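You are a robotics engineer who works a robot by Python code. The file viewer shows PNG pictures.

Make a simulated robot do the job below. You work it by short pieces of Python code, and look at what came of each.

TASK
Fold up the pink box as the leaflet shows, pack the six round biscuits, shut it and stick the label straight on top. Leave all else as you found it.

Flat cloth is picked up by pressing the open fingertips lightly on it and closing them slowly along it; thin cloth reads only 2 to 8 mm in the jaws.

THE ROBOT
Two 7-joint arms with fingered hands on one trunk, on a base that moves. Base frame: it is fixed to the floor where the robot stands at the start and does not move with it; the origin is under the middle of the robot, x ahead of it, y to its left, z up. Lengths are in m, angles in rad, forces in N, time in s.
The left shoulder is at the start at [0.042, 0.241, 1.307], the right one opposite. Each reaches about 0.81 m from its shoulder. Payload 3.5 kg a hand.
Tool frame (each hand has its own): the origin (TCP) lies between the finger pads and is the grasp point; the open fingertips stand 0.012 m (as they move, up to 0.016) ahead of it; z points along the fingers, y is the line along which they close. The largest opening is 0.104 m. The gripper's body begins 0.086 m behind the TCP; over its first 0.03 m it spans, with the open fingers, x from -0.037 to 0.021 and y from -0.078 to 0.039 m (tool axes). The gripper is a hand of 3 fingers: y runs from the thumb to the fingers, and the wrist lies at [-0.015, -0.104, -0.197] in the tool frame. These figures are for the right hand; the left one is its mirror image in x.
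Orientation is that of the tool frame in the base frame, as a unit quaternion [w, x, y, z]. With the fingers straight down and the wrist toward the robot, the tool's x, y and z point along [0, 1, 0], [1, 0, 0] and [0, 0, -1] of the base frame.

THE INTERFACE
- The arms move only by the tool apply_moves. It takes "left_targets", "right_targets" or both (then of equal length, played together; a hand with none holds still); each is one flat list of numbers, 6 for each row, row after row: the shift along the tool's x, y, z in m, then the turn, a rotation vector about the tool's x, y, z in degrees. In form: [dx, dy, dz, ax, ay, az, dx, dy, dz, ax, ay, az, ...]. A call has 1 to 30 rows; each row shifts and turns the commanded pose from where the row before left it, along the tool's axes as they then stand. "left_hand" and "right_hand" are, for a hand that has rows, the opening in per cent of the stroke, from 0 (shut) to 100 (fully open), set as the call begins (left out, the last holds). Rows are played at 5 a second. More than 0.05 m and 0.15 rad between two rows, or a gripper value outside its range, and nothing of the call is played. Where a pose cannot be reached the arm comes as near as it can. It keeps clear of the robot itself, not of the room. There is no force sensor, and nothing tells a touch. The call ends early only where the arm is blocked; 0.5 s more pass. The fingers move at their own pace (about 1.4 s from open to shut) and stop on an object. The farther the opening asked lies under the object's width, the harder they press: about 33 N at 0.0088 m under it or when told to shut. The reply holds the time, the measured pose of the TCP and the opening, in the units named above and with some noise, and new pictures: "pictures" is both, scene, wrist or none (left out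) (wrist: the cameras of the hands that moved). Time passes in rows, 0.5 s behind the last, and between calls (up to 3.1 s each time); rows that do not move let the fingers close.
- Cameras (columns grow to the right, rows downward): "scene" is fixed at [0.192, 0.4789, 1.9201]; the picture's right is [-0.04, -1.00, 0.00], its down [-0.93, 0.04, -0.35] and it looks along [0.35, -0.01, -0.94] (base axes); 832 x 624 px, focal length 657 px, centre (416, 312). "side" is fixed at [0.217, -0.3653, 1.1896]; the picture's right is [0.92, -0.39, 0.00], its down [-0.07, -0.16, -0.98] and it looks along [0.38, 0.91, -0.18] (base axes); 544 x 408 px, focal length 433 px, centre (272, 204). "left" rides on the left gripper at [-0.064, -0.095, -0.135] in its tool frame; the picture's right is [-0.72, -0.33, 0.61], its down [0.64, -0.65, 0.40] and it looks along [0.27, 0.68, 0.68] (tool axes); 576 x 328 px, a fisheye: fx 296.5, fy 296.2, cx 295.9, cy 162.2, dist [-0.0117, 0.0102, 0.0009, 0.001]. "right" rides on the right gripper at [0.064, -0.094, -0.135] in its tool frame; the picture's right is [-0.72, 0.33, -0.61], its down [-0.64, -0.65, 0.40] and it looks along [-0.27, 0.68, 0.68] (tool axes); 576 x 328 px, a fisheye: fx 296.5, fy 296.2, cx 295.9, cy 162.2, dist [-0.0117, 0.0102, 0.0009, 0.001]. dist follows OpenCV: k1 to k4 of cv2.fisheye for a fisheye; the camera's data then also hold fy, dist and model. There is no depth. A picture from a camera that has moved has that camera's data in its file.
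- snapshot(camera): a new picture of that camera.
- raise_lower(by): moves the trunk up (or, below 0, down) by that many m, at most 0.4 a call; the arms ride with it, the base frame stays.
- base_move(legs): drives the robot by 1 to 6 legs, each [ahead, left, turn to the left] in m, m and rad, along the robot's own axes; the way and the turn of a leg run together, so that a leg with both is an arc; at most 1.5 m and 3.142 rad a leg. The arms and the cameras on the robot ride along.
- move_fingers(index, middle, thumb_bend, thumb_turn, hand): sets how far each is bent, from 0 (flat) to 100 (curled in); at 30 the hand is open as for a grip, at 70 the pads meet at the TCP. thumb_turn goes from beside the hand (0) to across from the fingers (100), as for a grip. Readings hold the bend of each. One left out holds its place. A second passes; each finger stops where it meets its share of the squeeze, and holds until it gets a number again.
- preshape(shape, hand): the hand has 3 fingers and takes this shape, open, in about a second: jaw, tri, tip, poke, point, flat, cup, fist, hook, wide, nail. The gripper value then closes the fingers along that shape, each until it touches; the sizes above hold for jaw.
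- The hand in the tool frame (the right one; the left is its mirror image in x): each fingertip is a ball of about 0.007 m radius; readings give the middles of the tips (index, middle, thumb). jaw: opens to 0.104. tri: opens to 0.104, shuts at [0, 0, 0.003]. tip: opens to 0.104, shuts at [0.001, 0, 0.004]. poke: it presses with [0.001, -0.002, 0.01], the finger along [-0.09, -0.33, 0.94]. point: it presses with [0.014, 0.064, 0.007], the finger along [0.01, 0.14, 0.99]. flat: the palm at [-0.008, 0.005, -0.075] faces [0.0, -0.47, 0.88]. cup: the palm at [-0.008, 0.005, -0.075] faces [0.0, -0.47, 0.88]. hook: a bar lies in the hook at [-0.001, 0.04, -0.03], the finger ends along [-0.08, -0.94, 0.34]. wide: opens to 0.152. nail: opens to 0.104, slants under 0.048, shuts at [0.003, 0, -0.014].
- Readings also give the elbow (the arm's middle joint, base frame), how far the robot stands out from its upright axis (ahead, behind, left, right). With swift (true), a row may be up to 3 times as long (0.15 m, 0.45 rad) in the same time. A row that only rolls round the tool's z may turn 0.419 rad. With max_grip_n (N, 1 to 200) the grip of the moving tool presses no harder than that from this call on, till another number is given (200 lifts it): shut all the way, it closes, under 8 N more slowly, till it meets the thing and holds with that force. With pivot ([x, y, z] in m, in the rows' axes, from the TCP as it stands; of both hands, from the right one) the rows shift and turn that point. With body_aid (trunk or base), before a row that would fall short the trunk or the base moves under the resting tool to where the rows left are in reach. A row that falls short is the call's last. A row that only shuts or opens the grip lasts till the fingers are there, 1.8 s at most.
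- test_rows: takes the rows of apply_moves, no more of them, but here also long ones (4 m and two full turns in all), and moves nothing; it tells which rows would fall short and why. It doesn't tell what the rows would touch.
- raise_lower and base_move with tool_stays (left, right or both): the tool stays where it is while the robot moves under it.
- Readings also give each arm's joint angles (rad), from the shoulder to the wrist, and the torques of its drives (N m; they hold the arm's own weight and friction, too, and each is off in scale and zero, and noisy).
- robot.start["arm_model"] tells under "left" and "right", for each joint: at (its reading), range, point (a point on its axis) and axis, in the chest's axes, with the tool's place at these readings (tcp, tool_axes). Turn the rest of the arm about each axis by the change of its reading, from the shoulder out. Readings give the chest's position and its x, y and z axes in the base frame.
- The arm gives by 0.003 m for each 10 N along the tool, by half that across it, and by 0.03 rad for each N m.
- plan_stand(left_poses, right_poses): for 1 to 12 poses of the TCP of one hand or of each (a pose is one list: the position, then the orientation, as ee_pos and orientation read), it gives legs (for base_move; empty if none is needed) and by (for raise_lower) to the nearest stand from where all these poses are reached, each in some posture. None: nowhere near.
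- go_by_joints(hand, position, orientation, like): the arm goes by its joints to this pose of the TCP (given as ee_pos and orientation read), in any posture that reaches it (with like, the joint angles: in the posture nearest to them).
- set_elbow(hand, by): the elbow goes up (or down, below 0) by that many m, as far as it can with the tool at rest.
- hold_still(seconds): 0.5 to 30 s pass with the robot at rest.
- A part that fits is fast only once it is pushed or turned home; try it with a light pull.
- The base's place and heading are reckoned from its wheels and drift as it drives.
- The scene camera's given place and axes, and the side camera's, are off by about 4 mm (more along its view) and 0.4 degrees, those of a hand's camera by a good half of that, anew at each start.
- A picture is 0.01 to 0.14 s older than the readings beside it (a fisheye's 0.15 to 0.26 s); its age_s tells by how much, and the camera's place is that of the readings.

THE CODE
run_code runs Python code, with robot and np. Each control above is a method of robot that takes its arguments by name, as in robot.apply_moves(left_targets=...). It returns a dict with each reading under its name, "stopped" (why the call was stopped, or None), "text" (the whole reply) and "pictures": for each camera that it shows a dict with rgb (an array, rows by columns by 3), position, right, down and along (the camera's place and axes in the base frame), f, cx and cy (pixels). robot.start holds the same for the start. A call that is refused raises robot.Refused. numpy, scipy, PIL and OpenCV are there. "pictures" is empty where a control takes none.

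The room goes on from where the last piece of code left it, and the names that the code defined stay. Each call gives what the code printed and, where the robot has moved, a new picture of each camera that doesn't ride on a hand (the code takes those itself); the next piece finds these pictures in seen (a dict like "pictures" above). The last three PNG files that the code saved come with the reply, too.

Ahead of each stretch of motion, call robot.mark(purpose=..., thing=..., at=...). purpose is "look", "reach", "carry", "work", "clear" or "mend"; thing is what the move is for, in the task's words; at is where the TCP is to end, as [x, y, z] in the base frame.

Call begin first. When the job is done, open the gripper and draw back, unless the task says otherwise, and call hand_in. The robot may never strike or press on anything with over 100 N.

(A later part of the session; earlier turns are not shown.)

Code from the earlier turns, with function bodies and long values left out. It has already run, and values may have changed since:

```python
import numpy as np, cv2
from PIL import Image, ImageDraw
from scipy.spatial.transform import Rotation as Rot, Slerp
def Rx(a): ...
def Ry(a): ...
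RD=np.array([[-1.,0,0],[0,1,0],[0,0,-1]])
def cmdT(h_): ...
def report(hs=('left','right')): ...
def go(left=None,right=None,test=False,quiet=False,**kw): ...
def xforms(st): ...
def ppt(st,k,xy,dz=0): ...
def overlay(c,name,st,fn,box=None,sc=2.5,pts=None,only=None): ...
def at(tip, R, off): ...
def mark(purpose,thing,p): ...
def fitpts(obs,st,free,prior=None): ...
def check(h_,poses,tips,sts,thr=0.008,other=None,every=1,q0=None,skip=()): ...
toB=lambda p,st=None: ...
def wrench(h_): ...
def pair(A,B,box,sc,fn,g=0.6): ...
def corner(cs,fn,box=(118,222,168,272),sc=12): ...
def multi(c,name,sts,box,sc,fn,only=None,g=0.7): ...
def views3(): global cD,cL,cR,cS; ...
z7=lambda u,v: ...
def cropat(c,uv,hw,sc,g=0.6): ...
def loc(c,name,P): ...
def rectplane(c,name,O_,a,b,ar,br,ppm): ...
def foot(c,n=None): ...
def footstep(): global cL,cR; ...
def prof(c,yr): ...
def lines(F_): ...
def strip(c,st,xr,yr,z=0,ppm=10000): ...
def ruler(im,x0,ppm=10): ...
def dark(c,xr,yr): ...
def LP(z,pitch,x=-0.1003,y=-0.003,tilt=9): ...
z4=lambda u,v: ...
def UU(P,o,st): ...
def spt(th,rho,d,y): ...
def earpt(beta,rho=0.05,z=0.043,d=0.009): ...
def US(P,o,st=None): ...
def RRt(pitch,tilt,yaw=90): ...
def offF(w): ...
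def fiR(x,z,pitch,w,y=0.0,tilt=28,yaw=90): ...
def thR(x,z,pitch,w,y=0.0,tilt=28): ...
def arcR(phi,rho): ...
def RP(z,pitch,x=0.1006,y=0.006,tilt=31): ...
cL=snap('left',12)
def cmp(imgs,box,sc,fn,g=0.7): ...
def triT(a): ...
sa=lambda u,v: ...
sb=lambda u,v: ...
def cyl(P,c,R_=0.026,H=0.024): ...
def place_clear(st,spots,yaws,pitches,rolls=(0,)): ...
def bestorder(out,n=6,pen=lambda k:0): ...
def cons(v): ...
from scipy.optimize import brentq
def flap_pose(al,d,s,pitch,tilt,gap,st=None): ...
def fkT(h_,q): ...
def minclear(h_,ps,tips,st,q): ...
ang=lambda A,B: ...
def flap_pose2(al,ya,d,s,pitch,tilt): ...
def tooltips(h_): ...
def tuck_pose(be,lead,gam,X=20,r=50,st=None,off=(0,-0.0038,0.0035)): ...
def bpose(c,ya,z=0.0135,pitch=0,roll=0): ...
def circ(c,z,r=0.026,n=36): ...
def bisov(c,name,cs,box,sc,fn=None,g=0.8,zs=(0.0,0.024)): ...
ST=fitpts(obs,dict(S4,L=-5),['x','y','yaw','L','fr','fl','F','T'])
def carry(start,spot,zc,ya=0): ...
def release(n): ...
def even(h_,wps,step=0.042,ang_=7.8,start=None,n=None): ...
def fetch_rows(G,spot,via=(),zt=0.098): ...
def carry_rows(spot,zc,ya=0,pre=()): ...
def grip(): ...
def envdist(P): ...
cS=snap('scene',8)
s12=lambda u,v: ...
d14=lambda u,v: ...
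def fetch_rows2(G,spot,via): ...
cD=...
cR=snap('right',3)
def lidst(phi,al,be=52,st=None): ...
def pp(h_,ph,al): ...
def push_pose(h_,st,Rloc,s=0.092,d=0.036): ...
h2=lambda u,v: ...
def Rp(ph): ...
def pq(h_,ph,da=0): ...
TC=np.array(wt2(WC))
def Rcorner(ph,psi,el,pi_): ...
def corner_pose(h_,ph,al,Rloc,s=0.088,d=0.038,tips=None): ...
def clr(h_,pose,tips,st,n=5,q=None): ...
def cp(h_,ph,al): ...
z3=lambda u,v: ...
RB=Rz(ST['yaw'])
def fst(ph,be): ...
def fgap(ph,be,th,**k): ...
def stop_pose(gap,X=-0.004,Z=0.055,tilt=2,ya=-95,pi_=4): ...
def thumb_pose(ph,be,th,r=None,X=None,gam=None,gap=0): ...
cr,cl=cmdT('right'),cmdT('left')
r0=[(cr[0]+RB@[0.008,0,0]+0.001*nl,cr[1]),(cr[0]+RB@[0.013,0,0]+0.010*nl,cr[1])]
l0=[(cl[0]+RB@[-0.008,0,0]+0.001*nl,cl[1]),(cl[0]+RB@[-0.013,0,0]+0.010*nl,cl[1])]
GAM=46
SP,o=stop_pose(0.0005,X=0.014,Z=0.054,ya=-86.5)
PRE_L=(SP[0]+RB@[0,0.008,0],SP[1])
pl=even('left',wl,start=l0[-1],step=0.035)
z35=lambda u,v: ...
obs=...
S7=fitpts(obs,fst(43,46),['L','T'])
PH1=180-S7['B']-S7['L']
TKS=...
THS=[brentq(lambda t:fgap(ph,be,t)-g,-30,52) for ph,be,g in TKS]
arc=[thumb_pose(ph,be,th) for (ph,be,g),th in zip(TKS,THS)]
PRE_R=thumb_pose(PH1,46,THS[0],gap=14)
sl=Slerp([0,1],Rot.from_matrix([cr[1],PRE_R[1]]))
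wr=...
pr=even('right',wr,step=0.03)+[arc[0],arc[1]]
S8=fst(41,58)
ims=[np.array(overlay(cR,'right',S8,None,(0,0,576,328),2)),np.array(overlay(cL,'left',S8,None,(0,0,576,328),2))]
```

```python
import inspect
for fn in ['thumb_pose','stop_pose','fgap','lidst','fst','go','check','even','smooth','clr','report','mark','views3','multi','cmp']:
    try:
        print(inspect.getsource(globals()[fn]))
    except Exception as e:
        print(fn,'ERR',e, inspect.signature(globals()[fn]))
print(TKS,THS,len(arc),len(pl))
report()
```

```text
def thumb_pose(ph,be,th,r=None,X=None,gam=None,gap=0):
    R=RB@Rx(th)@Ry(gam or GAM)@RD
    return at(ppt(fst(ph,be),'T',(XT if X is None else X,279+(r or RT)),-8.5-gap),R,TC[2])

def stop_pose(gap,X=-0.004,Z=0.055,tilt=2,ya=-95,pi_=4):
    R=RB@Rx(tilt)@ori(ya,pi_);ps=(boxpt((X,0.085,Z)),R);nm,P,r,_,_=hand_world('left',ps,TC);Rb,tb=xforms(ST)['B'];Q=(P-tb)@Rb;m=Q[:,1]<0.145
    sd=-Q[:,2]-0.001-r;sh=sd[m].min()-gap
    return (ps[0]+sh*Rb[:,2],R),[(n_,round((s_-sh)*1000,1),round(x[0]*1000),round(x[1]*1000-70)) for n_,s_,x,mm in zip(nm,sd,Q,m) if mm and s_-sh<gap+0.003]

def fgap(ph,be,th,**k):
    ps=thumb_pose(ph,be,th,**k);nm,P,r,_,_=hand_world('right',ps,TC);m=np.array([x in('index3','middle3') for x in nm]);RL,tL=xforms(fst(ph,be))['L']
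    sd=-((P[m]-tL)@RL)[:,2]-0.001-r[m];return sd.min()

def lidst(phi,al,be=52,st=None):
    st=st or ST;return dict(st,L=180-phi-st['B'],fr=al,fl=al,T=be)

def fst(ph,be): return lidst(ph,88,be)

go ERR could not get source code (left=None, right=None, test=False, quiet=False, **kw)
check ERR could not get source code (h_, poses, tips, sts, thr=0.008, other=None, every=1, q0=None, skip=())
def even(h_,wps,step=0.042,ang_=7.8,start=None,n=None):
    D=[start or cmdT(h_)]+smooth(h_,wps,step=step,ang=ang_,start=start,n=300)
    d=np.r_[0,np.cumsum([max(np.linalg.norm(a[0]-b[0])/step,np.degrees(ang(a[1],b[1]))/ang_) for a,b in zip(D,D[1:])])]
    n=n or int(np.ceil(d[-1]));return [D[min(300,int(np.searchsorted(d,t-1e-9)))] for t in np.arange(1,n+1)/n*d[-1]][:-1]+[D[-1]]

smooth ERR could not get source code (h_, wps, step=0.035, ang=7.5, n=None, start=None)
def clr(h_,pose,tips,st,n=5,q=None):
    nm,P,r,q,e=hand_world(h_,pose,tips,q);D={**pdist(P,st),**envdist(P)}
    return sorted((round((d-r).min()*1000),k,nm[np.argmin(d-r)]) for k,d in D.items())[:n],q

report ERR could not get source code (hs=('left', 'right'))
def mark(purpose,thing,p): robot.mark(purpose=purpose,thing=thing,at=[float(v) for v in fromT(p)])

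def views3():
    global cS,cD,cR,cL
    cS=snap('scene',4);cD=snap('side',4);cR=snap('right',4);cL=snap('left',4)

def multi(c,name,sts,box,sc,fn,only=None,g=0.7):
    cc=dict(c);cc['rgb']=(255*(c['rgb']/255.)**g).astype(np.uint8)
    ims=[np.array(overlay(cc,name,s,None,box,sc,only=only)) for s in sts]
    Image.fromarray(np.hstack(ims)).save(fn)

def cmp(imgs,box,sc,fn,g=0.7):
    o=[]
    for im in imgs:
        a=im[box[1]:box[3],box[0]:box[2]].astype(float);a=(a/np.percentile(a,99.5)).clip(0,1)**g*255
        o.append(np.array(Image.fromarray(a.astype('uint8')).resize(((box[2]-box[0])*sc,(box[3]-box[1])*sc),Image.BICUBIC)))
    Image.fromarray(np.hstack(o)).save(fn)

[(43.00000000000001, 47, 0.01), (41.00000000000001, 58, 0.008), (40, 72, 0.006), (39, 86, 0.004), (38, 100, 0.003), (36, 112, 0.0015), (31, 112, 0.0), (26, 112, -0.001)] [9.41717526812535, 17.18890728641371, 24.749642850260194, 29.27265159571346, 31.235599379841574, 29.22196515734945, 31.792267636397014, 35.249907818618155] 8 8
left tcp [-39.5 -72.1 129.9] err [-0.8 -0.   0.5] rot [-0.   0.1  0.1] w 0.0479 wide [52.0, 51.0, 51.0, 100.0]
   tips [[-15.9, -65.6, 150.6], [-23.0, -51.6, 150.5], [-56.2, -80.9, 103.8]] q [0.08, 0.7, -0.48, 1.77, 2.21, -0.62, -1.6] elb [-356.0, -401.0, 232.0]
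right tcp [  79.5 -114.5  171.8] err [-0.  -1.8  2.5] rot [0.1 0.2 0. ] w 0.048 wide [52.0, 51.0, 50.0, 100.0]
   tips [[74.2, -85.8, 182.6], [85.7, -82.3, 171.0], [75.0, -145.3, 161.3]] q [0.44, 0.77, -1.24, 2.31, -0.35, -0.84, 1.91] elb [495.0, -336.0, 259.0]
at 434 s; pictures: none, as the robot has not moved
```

```python
views3()
Image.fromarray(cS['rgb']).save('a.png')
Image.fromarray(cD['rgb']).resize((1088,816),Image.BICUBIC).save('b.png')
Image.fromarray(np.hstack([cL['rgb'],cR['rgb']])).resize((1728,492),Image.BICUBIC).save('c.png')
import subprocess
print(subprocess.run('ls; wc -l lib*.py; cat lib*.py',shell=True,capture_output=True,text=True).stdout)
```

```text
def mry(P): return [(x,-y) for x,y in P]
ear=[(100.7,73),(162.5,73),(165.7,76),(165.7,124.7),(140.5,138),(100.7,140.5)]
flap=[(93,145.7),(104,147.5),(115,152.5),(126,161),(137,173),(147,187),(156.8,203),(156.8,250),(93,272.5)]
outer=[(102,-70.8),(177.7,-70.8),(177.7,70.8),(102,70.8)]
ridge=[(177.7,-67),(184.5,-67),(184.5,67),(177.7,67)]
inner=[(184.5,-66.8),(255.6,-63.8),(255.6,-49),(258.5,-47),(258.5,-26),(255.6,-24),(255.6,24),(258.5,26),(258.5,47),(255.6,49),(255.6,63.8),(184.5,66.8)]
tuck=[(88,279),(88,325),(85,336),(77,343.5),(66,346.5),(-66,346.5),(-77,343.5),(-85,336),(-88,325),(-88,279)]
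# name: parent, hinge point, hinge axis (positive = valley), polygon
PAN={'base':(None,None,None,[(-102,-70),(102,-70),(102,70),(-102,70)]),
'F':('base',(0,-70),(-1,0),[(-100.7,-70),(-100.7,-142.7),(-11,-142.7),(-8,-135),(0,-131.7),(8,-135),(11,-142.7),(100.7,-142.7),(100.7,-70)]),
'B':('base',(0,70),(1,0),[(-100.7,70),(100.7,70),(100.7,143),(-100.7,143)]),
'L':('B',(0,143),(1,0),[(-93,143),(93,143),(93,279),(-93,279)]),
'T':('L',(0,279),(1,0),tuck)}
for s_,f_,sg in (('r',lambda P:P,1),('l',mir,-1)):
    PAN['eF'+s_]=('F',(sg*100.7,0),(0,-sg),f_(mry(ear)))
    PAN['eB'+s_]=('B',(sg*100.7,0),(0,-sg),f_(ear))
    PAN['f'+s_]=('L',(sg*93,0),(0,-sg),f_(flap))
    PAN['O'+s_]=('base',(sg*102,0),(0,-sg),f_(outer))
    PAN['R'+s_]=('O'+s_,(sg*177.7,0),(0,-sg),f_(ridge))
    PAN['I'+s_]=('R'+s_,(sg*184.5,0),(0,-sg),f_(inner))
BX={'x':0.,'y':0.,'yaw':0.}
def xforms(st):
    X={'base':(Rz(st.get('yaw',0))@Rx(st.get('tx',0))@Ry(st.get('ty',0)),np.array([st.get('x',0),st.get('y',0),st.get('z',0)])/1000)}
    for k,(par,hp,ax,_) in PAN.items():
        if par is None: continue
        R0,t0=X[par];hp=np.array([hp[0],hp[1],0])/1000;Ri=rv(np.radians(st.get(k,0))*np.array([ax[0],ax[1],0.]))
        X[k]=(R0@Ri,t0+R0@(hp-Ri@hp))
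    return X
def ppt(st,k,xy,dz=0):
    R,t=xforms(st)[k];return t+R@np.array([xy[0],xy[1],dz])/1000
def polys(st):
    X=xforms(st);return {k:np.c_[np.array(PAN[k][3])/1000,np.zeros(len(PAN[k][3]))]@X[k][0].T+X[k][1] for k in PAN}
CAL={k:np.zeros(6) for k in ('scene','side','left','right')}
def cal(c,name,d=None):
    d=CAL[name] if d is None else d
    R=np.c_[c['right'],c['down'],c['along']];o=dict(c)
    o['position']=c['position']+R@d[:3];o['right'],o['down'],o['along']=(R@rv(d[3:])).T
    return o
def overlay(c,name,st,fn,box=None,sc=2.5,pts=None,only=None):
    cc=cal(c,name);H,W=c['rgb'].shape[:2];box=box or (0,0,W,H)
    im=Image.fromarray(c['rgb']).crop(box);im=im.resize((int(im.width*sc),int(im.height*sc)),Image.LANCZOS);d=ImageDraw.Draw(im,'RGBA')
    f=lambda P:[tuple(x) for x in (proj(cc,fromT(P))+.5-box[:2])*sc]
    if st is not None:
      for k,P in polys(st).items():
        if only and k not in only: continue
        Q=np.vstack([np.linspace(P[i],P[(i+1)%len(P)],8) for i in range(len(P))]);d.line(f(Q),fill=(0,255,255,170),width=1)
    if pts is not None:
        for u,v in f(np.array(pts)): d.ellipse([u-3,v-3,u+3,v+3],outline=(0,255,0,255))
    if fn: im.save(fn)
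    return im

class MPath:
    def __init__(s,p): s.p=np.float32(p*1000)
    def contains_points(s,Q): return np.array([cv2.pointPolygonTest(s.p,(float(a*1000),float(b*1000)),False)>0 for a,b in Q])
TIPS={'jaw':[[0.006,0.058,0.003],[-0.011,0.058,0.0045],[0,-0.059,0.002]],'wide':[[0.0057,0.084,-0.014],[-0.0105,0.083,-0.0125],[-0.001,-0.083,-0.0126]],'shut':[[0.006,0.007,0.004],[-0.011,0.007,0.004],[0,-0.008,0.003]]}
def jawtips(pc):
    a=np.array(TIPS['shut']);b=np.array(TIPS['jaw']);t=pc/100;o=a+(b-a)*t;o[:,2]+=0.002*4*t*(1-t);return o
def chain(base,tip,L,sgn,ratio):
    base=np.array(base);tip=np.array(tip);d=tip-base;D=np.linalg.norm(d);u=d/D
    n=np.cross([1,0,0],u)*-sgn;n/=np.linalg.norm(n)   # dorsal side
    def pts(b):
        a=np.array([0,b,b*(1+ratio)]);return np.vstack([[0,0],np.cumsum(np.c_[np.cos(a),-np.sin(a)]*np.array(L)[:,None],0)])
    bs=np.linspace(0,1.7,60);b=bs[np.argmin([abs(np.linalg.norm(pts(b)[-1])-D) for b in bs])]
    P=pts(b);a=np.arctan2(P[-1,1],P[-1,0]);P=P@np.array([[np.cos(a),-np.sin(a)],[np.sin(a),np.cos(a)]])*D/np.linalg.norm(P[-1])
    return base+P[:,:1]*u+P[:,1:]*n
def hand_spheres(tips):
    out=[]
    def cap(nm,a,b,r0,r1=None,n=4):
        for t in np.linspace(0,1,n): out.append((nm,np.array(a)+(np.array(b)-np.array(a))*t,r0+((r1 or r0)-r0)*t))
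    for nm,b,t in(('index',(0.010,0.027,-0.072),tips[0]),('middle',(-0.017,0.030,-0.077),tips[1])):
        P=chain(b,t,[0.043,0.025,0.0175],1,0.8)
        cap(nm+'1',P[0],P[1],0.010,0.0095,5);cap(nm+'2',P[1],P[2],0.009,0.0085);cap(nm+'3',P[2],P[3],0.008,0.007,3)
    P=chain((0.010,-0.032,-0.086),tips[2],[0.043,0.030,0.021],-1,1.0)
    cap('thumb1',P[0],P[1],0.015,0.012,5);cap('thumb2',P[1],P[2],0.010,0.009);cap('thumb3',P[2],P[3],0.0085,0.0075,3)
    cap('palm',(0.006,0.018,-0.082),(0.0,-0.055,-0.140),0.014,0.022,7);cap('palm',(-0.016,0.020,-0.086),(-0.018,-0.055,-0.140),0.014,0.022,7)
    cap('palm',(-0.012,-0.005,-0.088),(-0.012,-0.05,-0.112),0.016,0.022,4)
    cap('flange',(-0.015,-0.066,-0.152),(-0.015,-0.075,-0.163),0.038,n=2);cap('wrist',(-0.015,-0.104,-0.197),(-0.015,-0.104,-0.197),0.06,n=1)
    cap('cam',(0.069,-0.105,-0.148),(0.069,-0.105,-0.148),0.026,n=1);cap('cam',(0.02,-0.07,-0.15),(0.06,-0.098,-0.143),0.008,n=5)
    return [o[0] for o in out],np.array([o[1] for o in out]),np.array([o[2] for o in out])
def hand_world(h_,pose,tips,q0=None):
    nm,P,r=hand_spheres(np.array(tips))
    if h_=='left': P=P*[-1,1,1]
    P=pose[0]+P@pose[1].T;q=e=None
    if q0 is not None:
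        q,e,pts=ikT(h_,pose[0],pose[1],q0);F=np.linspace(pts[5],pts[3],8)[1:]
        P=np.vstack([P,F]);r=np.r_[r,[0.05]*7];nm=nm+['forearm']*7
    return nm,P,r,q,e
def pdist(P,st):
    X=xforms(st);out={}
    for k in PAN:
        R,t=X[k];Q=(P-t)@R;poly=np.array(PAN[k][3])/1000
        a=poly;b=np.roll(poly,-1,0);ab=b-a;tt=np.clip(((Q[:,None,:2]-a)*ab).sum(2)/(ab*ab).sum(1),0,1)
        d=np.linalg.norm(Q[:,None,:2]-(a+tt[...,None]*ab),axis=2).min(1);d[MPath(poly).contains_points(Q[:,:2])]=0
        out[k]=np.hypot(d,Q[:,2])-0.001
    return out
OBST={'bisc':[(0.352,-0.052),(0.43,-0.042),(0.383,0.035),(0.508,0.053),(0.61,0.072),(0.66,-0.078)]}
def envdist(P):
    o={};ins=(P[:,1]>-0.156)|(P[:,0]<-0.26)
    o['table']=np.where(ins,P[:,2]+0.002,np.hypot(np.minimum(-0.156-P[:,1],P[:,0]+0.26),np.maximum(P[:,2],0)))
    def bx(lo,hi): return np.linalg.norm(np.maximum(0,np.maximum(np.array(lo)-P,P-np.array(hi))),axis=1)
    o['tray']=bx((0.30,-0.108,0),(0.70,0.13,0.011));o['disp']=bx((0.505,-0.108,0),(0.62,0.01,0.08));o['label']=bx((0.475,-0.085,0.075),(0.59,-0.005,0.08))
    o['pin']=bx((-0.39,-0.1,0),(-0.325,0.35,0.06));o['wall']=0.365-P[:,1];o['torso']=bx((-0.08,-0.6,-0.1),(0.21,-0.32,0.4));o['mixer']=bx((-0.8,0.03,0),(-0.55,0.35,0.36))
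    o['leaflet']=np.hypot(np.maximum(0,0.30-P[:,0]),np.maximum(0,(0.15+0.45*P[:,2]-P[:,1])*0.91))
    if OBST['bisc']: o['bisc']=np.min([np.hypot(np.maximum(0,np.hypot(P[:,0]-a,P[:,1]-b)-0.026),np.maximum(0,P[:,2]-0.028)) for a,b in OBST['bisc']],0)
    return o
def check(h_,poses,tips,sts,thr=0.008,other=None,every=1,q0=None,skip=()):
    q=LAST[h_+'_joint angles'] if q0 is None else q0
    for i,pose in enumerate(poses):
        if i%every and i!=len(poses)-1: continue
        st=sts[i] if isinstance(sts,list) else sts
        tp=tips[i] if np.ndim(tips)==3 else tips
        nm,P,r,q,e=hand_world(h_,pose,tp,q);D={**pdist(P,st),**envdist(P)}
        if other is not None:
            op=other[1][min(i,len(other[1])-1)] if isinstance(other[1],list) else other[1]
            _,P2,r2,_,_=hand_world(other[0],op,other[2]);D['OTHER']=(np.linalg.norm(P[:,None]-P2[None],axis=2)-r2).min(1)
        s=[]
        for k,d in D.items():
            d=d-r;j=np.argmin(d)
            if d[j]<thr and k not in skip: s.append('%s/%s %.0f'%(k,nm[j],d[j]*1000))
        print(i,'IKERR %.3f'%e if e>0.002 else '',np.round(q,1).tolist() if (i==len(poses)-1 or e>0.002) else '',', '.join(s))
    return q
at 434 s; pictures: a.png, b.png, c.png
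```

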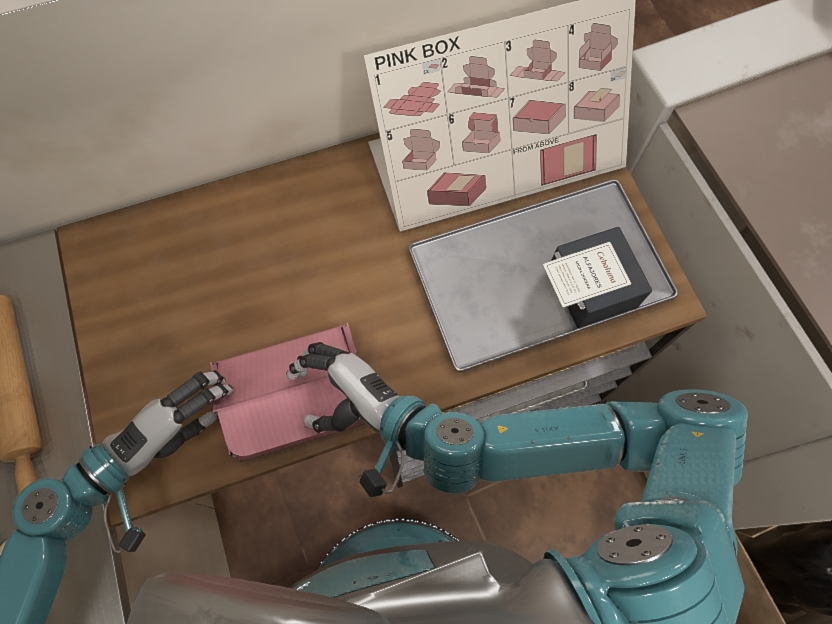

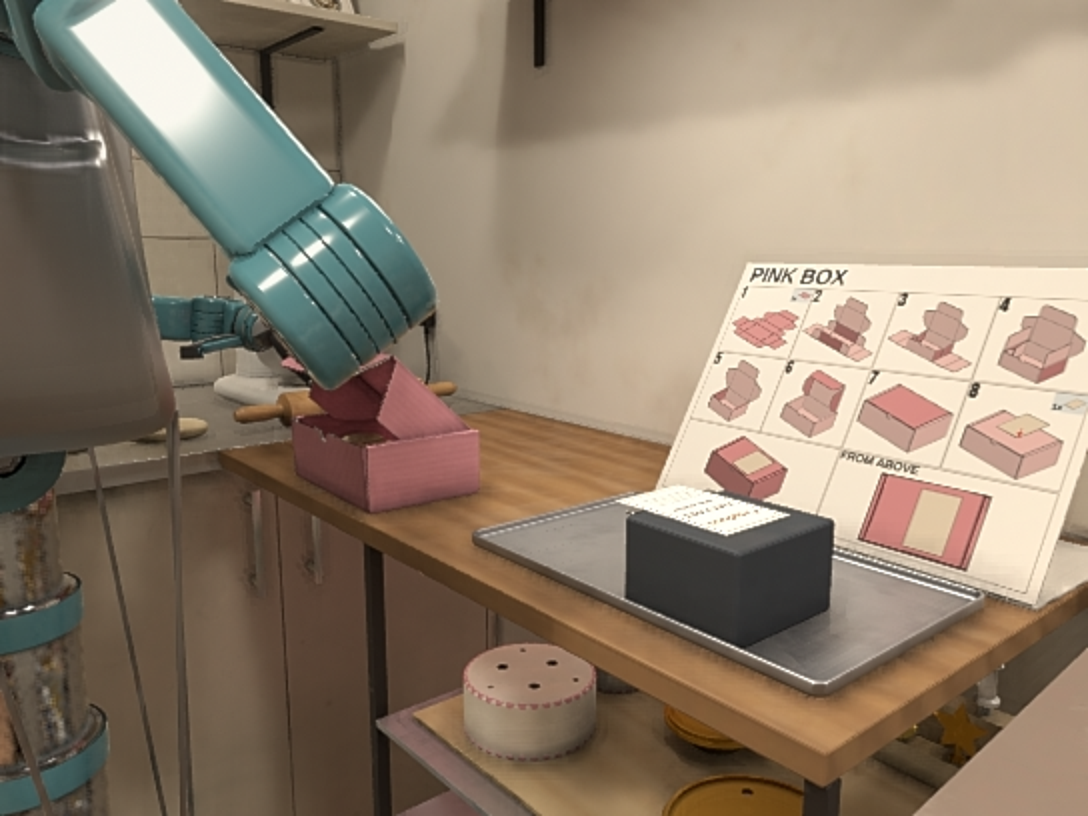

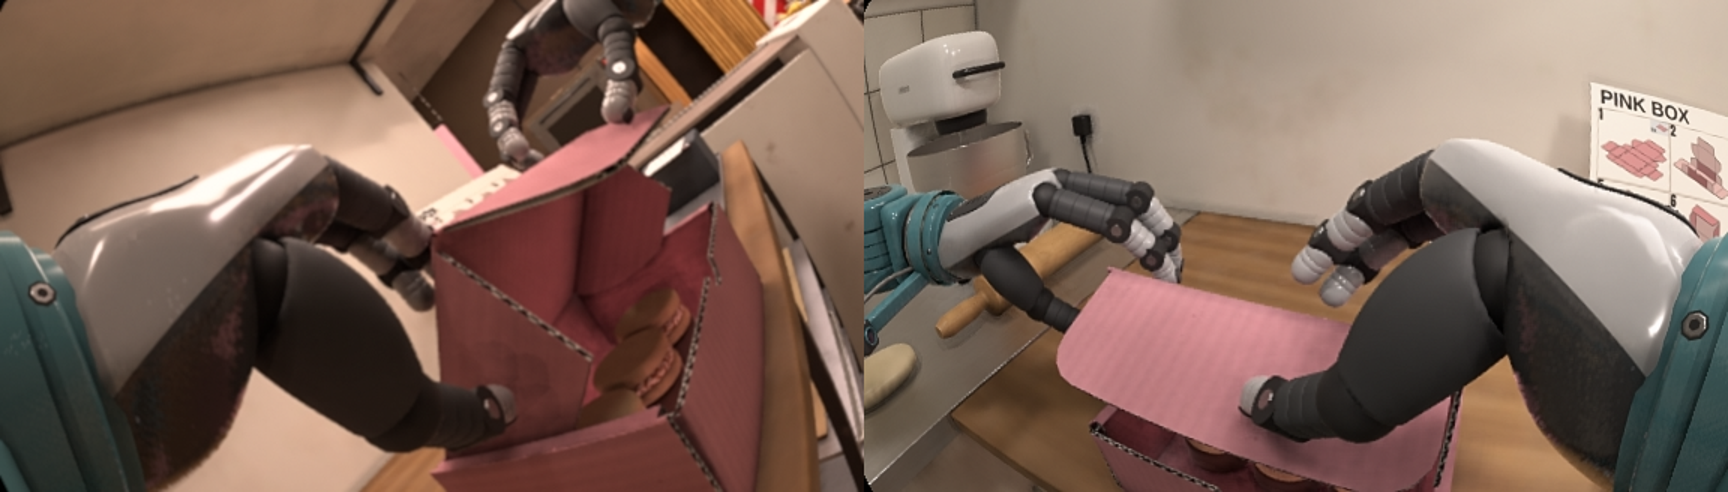

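```python
for i,p in enumerate(pl): print(i,np.round(p[0]*1000))
print('SP',np.round(SP[0]*1000),'PRE_L',np.round(PRE_L[0]*1000))
check('left',pl+[SP],TC,fst(43,58),0.008,other=('right',arc[1],TC))
print()
check('right',arc[2:],TC,[fst(a,b) for a,b,_ in TKS[2:]],0.008,other=('left',SP,TC))
for (a,b,g),th,p in zip(TKS,THS,arc): print(a,b,g,round(th,1),np.round(p[0]*1000,1),round(fgap(a,b,th)*1000,1), 'tip',np.round(toB(ppt(fst(a,b),'T',(0,346.5)))*1000,1))
print(np.round(toB(ppt(ST,'F',(30,-142.7)))*1000,1))
```

```text
0 [-46. -54. 156.]
1 [-41. -31. 155.]
2 [-26.  -9. 146.]
3 [ -6.  10. 135.]
4 [ 15.  21. 122.]
5 [ 42.  29. 106.]
6 [65. 32. 84.]
7 [74. 28. 54.]
SP [74. 20. 54.] PRE_L [74. 28. 54.]
0   
1   
2   
3   
4   
5   
6   
7   B/thumb2 7, L/thumb2 7
8  [0.9, 0.2, -1.1, 1.1, 1.4, -1.0, -1.0] B/thumb2 -1, L/thumb2 -1

0   L/middle3 6, T/thumb3 -0, torso/wrist -4
1   L/middle3 4, T/thumb3 0, torso/wrist -6
2   L/middle3 3, T/thumb3 0, torso/wrist -2
3   L/middle3 2, T/thumb3 -0, torso/wrist 6
4   L/middle3 0, T/thumb3 -0, torso/wrist -0
5  [-0.2, 0.3, -0.6, 2.0, -0.5, -0.1, 1.3] L/middle3 -1, T/thumb3 0, torso/wrist -6
43.00000000000001 47 0.01 9.4 [  79.7 -108.1  178.6] 10.0 tip [ -0.  -98.8 161. ]
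41.00000000000001 58 0.008 17.2 [  79.5 -112.7  169.3] 8.0 tip [  0.  -99.2 142.5]
40 72 0.006 24.7 [  79.5 -113.4  160.1] 6.0 tip [ -0.  -93.5 124.6]
39 86 0.004 29.3 [  79.6 -110.8  150.3] 4.0 tip [  0.  -83.8 109.2]
38 100 0.003 31.2 [  79.8 -105.   141.1] 3.0 tip [ -0.  -70.9  97.1]
36 112 0.0015 29.2 [ 80.  -98.2 130.7] 1.5 tip [  0.  -58.4  87.4]
31 112 0.0 31.8 [  79.9 -102.   120.5] 0.0 tip [ -0.  -59.2  76.3]
26 112 -0.001 35.2 [  79.8 -105.2  110.4] -1.0 tip [  0.  -59.   65.3]
[ 30.  -75.2  72.5]
at 434 s; pictures: none, as the robot has not moved
```

```python
mark('work','pink box: back it with the left thumb and fold the tuck in',SP[0])
Lp=pl+[SP,SP]
Rp=[arc[1]]*7+[arc[2],arc[3],arc[3]]
print(len(Lp),len(Rp))
go(left=Lp,right=Rp,test=True)
go(left=Lp[:9],right=Rp[:9])
views3()
st=fst(39,86)
multi(cD,'side',[None,st],(110,140,270,270),4,'a.png')
multi(cS,'scene',[None,st],(170,270,400,480),3,'b.png')
Image.fromarray(np.hstack([cL['rgb'],cR['rgb']])).resize((1728,492),Image.BICUBIC).save('c.png')
```

```text
10 10
every row is in reach
left fingertips at the last pose, as now bent (base frame): [[0.531, 0.633, 0.965], [0.546, 0.638, 0.966], [0.516, 0.695, 0.962]]
right fingertips at the last pose, as now bent (base frame): [[0.424, 0.634, 1.08], [0.433, 0.624, 1.069], [0.373, 0.616, 1.047]]
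left tcp [73.9 20.8 55.3] err [-0.   0.6  1.3] rot [-0.  -0.3 -0.1] w 0.0479 wide [52.0, 51.0, 51.0, 100.0]
   tips [[104.9, 14.9, 53.1], [105.3, 32.1, 54.1], [42.2, 20.3, 49.8]] q [0.96, 0.21, -1.19, 1.03, 1.52, -0.96, -1.05] elb [-213.0, -190.0, 300.0]
right tcp [  81.1 -111.7  151.9] err [ 1.6 -0.9  1.6] rot [-0.1  0.2 -0.1] w 0.0482 wide [52.0, 51.0, 51.0, 100.0]
   tips [[75.8, -85.8, 168.3], [87.4, -80.0, 157.8], [77.8, -138.2, 134.6]] q [0.28, 0.74, -1.21, 2.19, -0.8, -0.7, 2.05] elb [487.0, -368.0, 240.0]
at 436 s; pictures: scene, side, a.png, b.png, c.png
```

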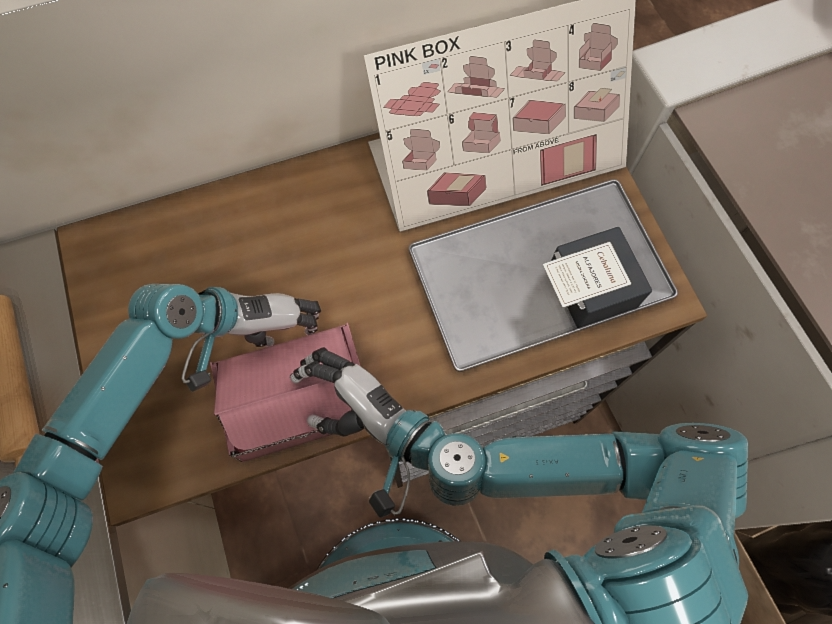

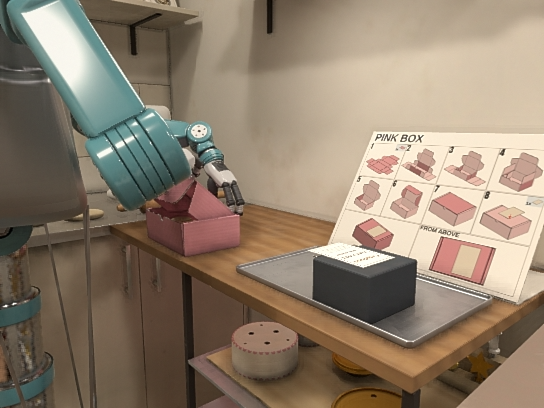

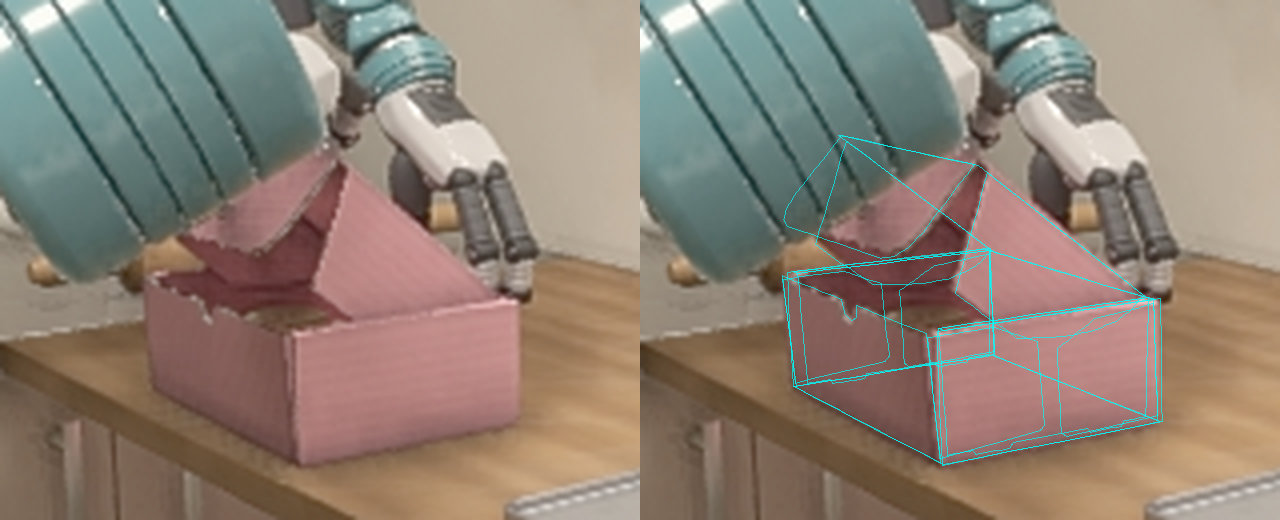

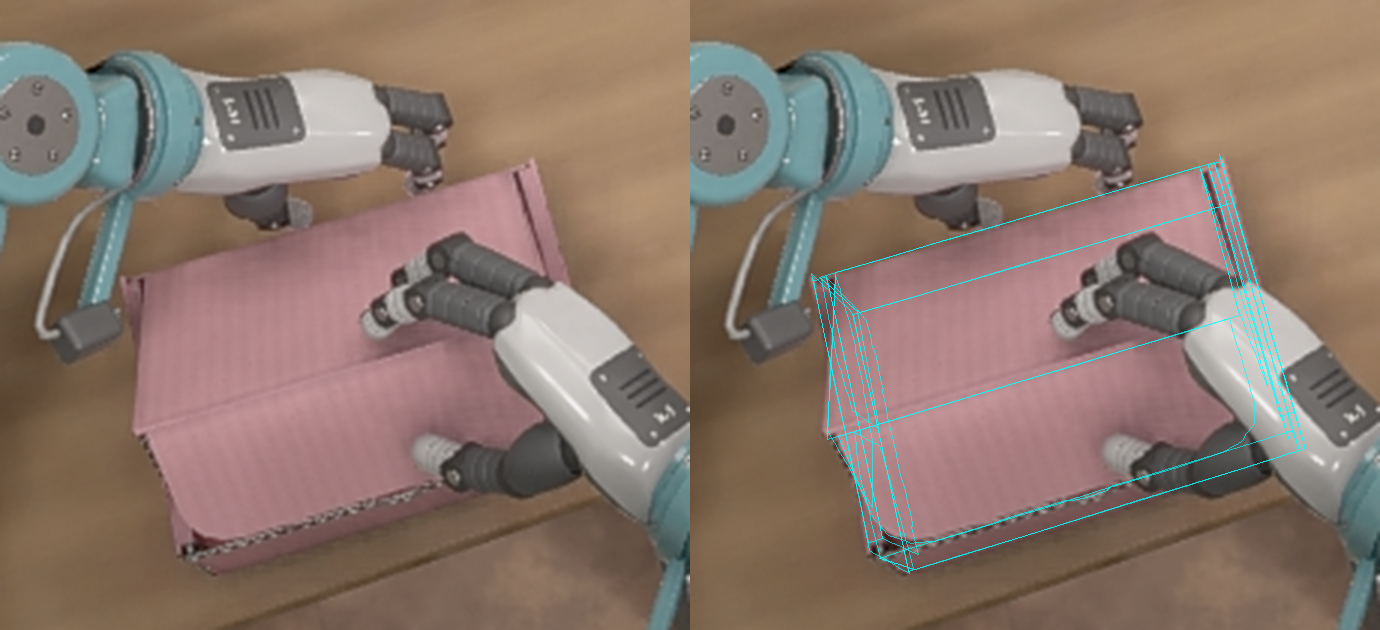

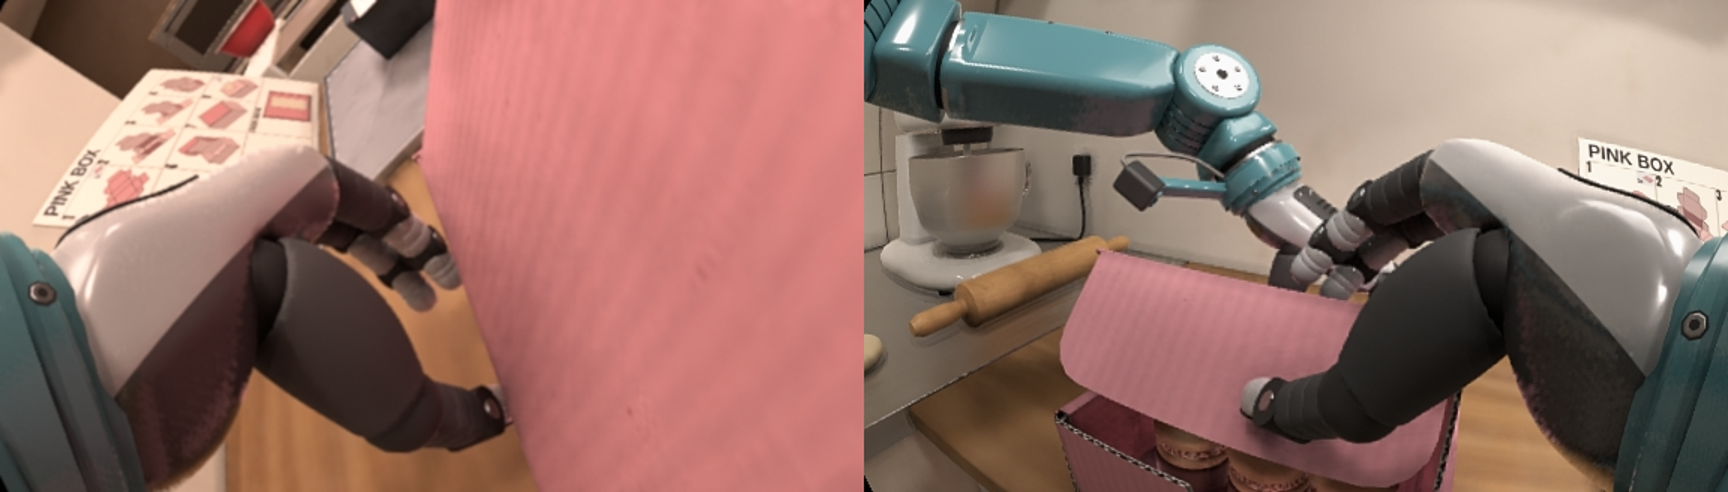

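```python
mark('work','pink box lid: fold the tuck in',arc[5][0])
def lift(p,d): return (p[0]+np.array(d),p[1])
a45=even('right',[arc[4],lift(arc[5],(0,0,-0.001))],step=0.008,ang_=4)
print(len(a45))
go(right=a45)
views3()
st=fst(36,112)
multi(cD,'side',[None,st],(110,140,270,270),4,'a.png')
multi(cS,'scene',[None,st],(170,270,400,480),3,'b.png')
multi(cR,'right',[None,st],(100,100,460,328),2,'c.png')
print(wrench('right')[0],wrench('left')[0])
```

```text
4
right tcp [ 81.2 -98.3 131.7] err [ 1.2 -0.1  2. ] rot [-0.   0.1  0.4] w 0.0487 wide [52.0, 51.0, 50.0, 100.0]
   tips [[75.6, -72.5, 148.1], [87.2, -66.6, 137.6], [77.6, -125.2, 114.2]] q [0.28, 0.71, -1.18, 2.09, -0.85, -0.62, 2.11] elb [482.0, -369.0, 230.0]
[ 0.   1.4 -2.7] [-0.1 -0.1 -0.9]
at 438 s; pictures: scene, side, a.png, b.png, c.png
```

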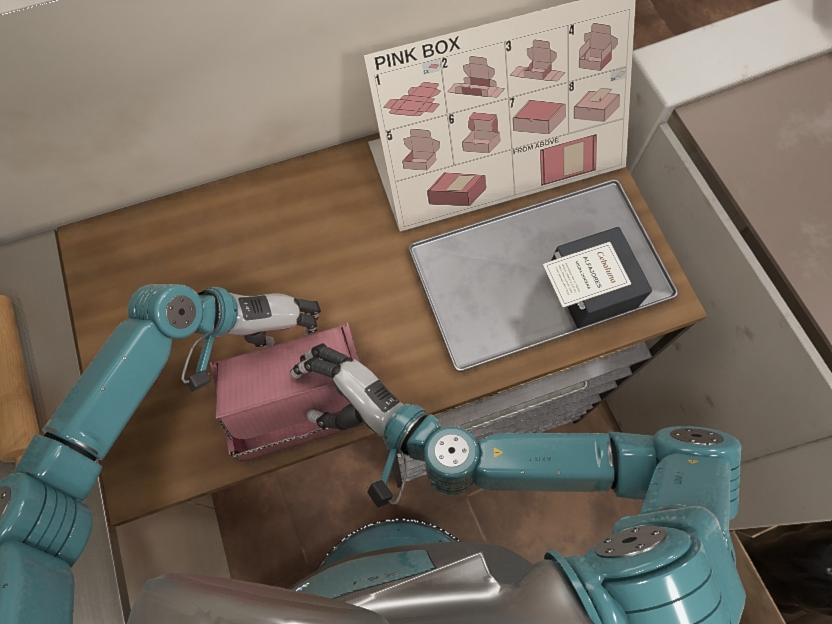

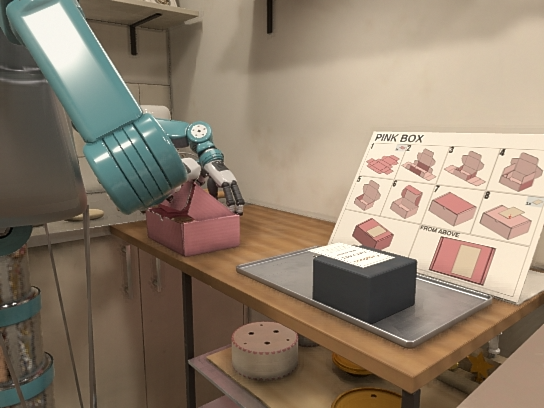

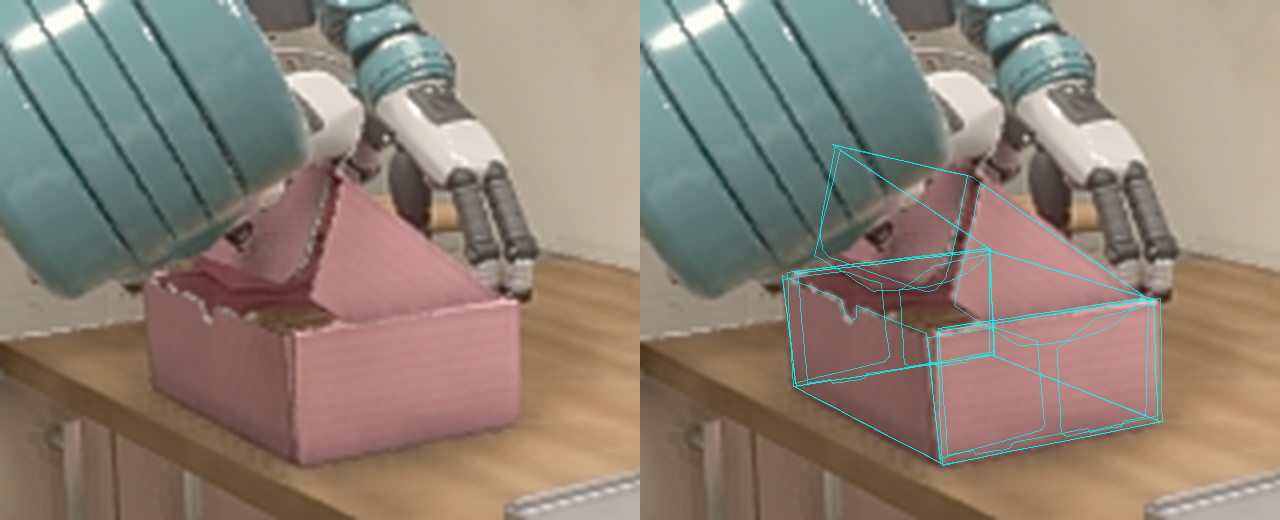

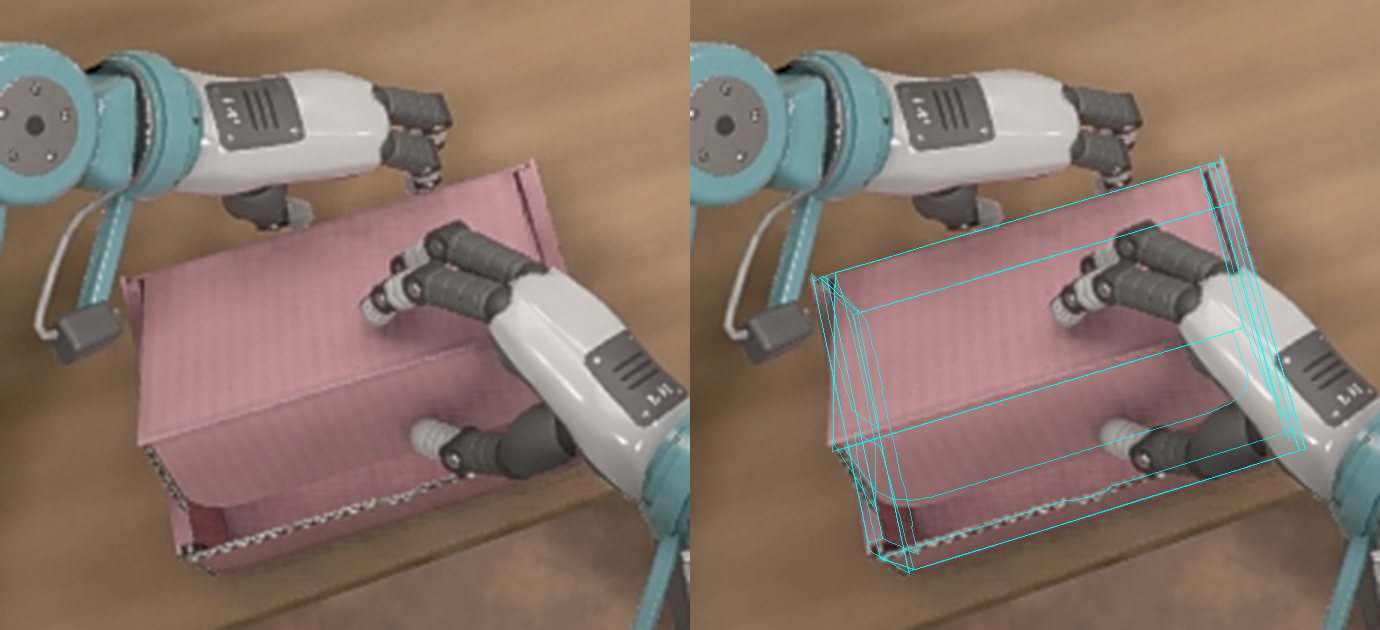

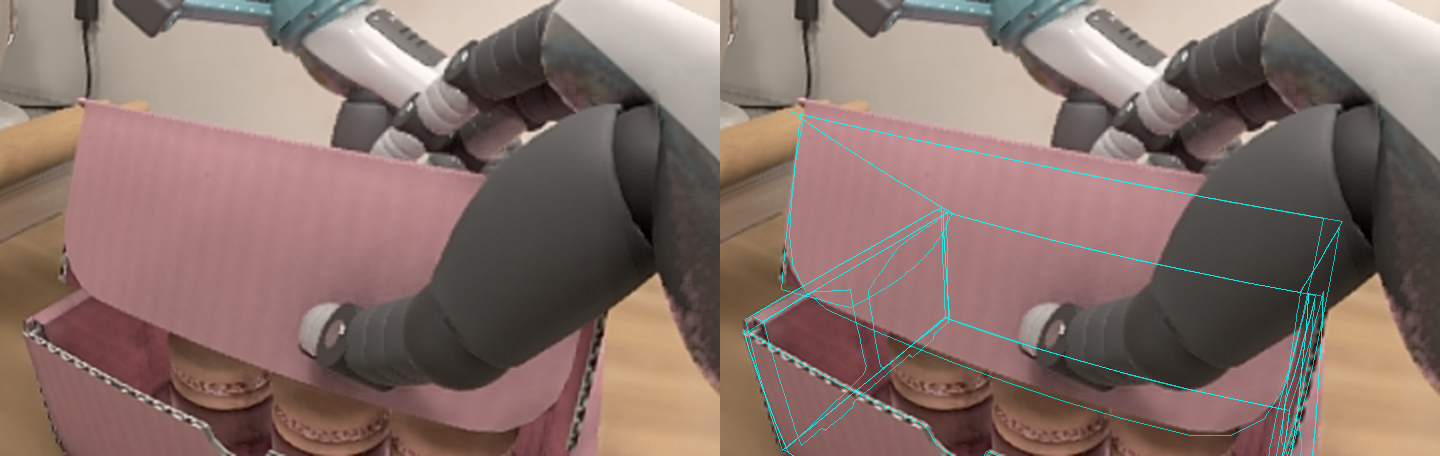

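```python
from scipy.optimize import brentq
def th_for(ph,be,g): return brentq(lambda t:fgap(ph,be,t)-g,0,60)
S1=[]
for ph,g in((32,-0.001),(28,-0.0015),(24,-0.002)):
    t=th_for(ph,112,g);S1.append((ph,112,t,lift(thumb_pose(ph,112,t),(0,0,-0.002))))
ph,be,t0,p0=S1[-1]
RL,tL=xforms(fst(24,112))['L'];mid=p0[0]+np.array([0,0,0.002])+p0[1]@TC[1];ml=(mid-tL)@RL*1000;print('middle on lid',ml,'th',t0)
def be_wall(ph):
    w=ppt(ST,'F',(30,-142.7),0)
    def f(be):
        R,t=xforms(fst(ph,be))['T'];return ((w-t)@R)[2]+0.002
    return brentq(f,60,130)
S2=[]
for ph,t in((20,29),(15,21),(10,14),(5,9),(1,6),(-2,5)):
    R=RB@Rx(t)@Ry(GAM)@RD
    S2.append((ph,be_wall(ph),t,lift(at(ppt(fst(ph,90),'L',ml[:2],ml[2]),R,TC[1]),(0,0,-0.002))))
for ph,be,t,p in S1+S2: print(ph,round(be),round(t),np.round(p[0]*1000,1),'thumb B',np.round(toB(p[0]+p[1]@TC[2])*1000,1),'tuck tip',np.round(toB(ppt(fst(ph,be),'T',(0,346.5)))*1000,1))
check('right',[s[3] for s in S1+S2],TC,[fst(s[0],s[1]) for s in S1+S2],0.008,other=('left',SP,TC))
go(right=[s[3] for s in S1+S2],test=True)
```

```text
middle on lid [ 28.4239 231.6585  -6.    ] th 35.76064425913598
Traceback (most recent call last):
  File "code335", line 16, in <module>
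    S2.append((ph,be_wall(ph),t,lift(at(ppt(fst(ph,90),'L',ml[:2],ml[2]),R,TC[1]),(0,0,-0.002))))
                  ~~~~~~~^^^^
  File "code335", line 12, in be_wall
    return brentq(f,60,130)
ValueError: f(a) and f(b) must have different signs
at 438 s; pictures: none, as the robot has not moved
```

```python
def be_wall(ph):
    w=ppt(ST,'F',(30,-142.7),0)
    bs=np.arange(60,131,1.);v=[((w-xforms(fst(ph,b))['T'][1])@xforms(fst(ph,b))['T'][0])[2]+0.002 for b in bs]
    return max(88.,bs[np.argmin(np.abs(v))])
S2=[]
for ph,t in((20,29),(15,21),(10,14),(5,9),(1,6),(-2,5)):
    R=RB@Rx(t)@Ry(GAM)@RD
    S2.append((ph,be_wall(ph),t,lift(at(ppt(fst(ph,90),'L',ml[:2],ml[2]),R,TC[1]),(0,0,-0.002))))
for ph,be,t,p in S1+S2: print(ph,round(be),round(t),np.round(p[0]*1000,1),'thumb B',np.round(toB(p[0]+p[1]@TC[2])*1000,1),'tuck tip',np.round(toB(ppt(fst(ph,be),'T',(0,346.5)))*1000,1))
check('right',[s[3] for s in S1+S2],TC,[fst(s[0],s[1]) for s in S1+S2],0.008,other=('left',SP,TC))
go(right=[s[3] for s in S1+S2],test=True)
```

```text
32 112 29 [  79.9 -100.7  119.6] thumb B [ 22.  -63.2 102.2] tuck tip [  0.  -59.1  78.6]
28 112 32 [  79.8 -103.6  111.8] thumb B [ 22.  -65.1  92.9] tuck tip [ -0.  -59.2  69.7]
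24 112 36 [  79.7 -105.9  103.9] thumb B [ 22.  -66.3  83.6] tuck tip [  0.  -58.6  60.8]
20 94 29 [  79.6 -109.4  102.1] thumb B [ 22.  -72.   84.8] tuck tip [  0.  -78.4  54.6]
15 90 21 [  79.5 -112.6   99.4] thumb B [ 22.  -77.3  86. ] tuck tip [ -0.  -80.9  43. ]
10 88 14 [  79.4 -114.6   95.9] thumb B [ 22.  -80.7  86.1] tuck tip [ -0.  -80.   30.6]
5 88 9 [  79.4 -115.6   91.2] thumb B [ 22.  -82.6  83.9] tuck tip [ -0.  -75.7  17.8]
1 88 6 [  79.4 -116.    86.7] thumb B [ 22.  -83.3  81.1] tuck tip [  0.  -71.6   7.9]
-2 130 5 [  79.4 -116.1   82.6] thumb B [ 22.  -83.5  77.5] tuck tip [ -0.  -22.8  18.1]
0   L/middle3 -3, T/thumb3 -0, torso/wrist 4
1   L/middle3 -3, T/thumb3 -0, torso/wrist -2
2   F/thumb3 5, L/middle3 -4, T/thumb3 -0, torso/wrist -7
3   F/thumb3 4, L/middle3 -4, T/thumb3 -6, torso/wrist -5
4   F/thumb3 5, L/middle3 -4, T/thumb3 -1, torso/wrist 2
5   F/thumb3 6, L/middle3 -4, T/thumb3 4
6   F/thumb3 5, L/middle3 -4, T/thumb3 6
7   F/thumb3 3, L/middle3 -4, T/thumb3 8
8  [-0.0, 0.5, -0.7, 2.1, 0.1, -0.7, 1.3] F/thumb3 1, L/middle3 -4
every row is in reach
right fingertips at the last pose, as now bent (base frame): [[0.423, 0.634, 1.0], [0.427, 0.623, 0.988], [0.363, 0.614, 0.991]]
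at 438 s; pictures: scene, side
```

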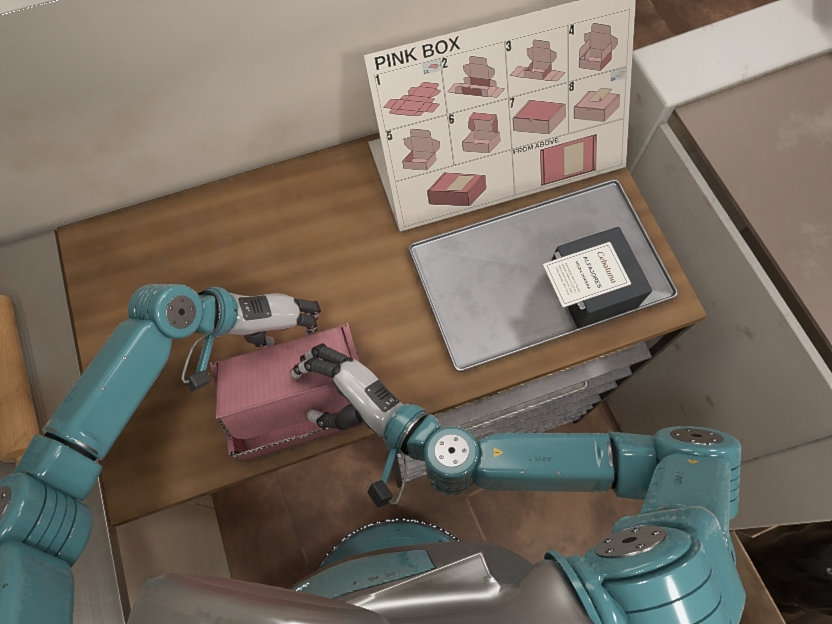

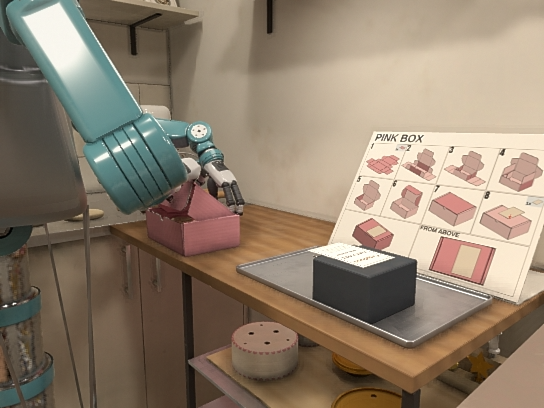

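```python
mark('work','pink box lid: lower it so the tuck enters behind the front wall',S1[-1][3][0])
go(right=[s[3] for s in S1])
views3()
st=fst(24,112)
multi(cD,'side',[None,st],(110,140,270,270),4,'a.png')
multi(cS,'scene',[None,st],(170,270,400,480),3,'b.png')
multi(cR,'right',[None,st],(100,100,460,328),2,'c.png')
print(wrench('right')[0],wrench('left')[0])
```

```text
right tcp [  80.7 -106.2  105.5] err [ 1.  -0.3  1.6] rot [ 0.2 -0.2 -0. ] w 0.0498 wide [52.0, 51.0, 51.0, 100.0]
   tips [[75.2, -82.4, 124.8], [86.3, -74.6, 114.7], [78.6, -132.2, 84.0]] q [0.14, 0.65, -1.11, 1.96, -1.26, -0.54, 2.33] elb [467.0, -398.0, 216.0]
[-1.8  3.6 -5.1] [-0.3 -0.  -0.8]
at 439 s; pictures: scene, side, a.png, b.png, c.png
```

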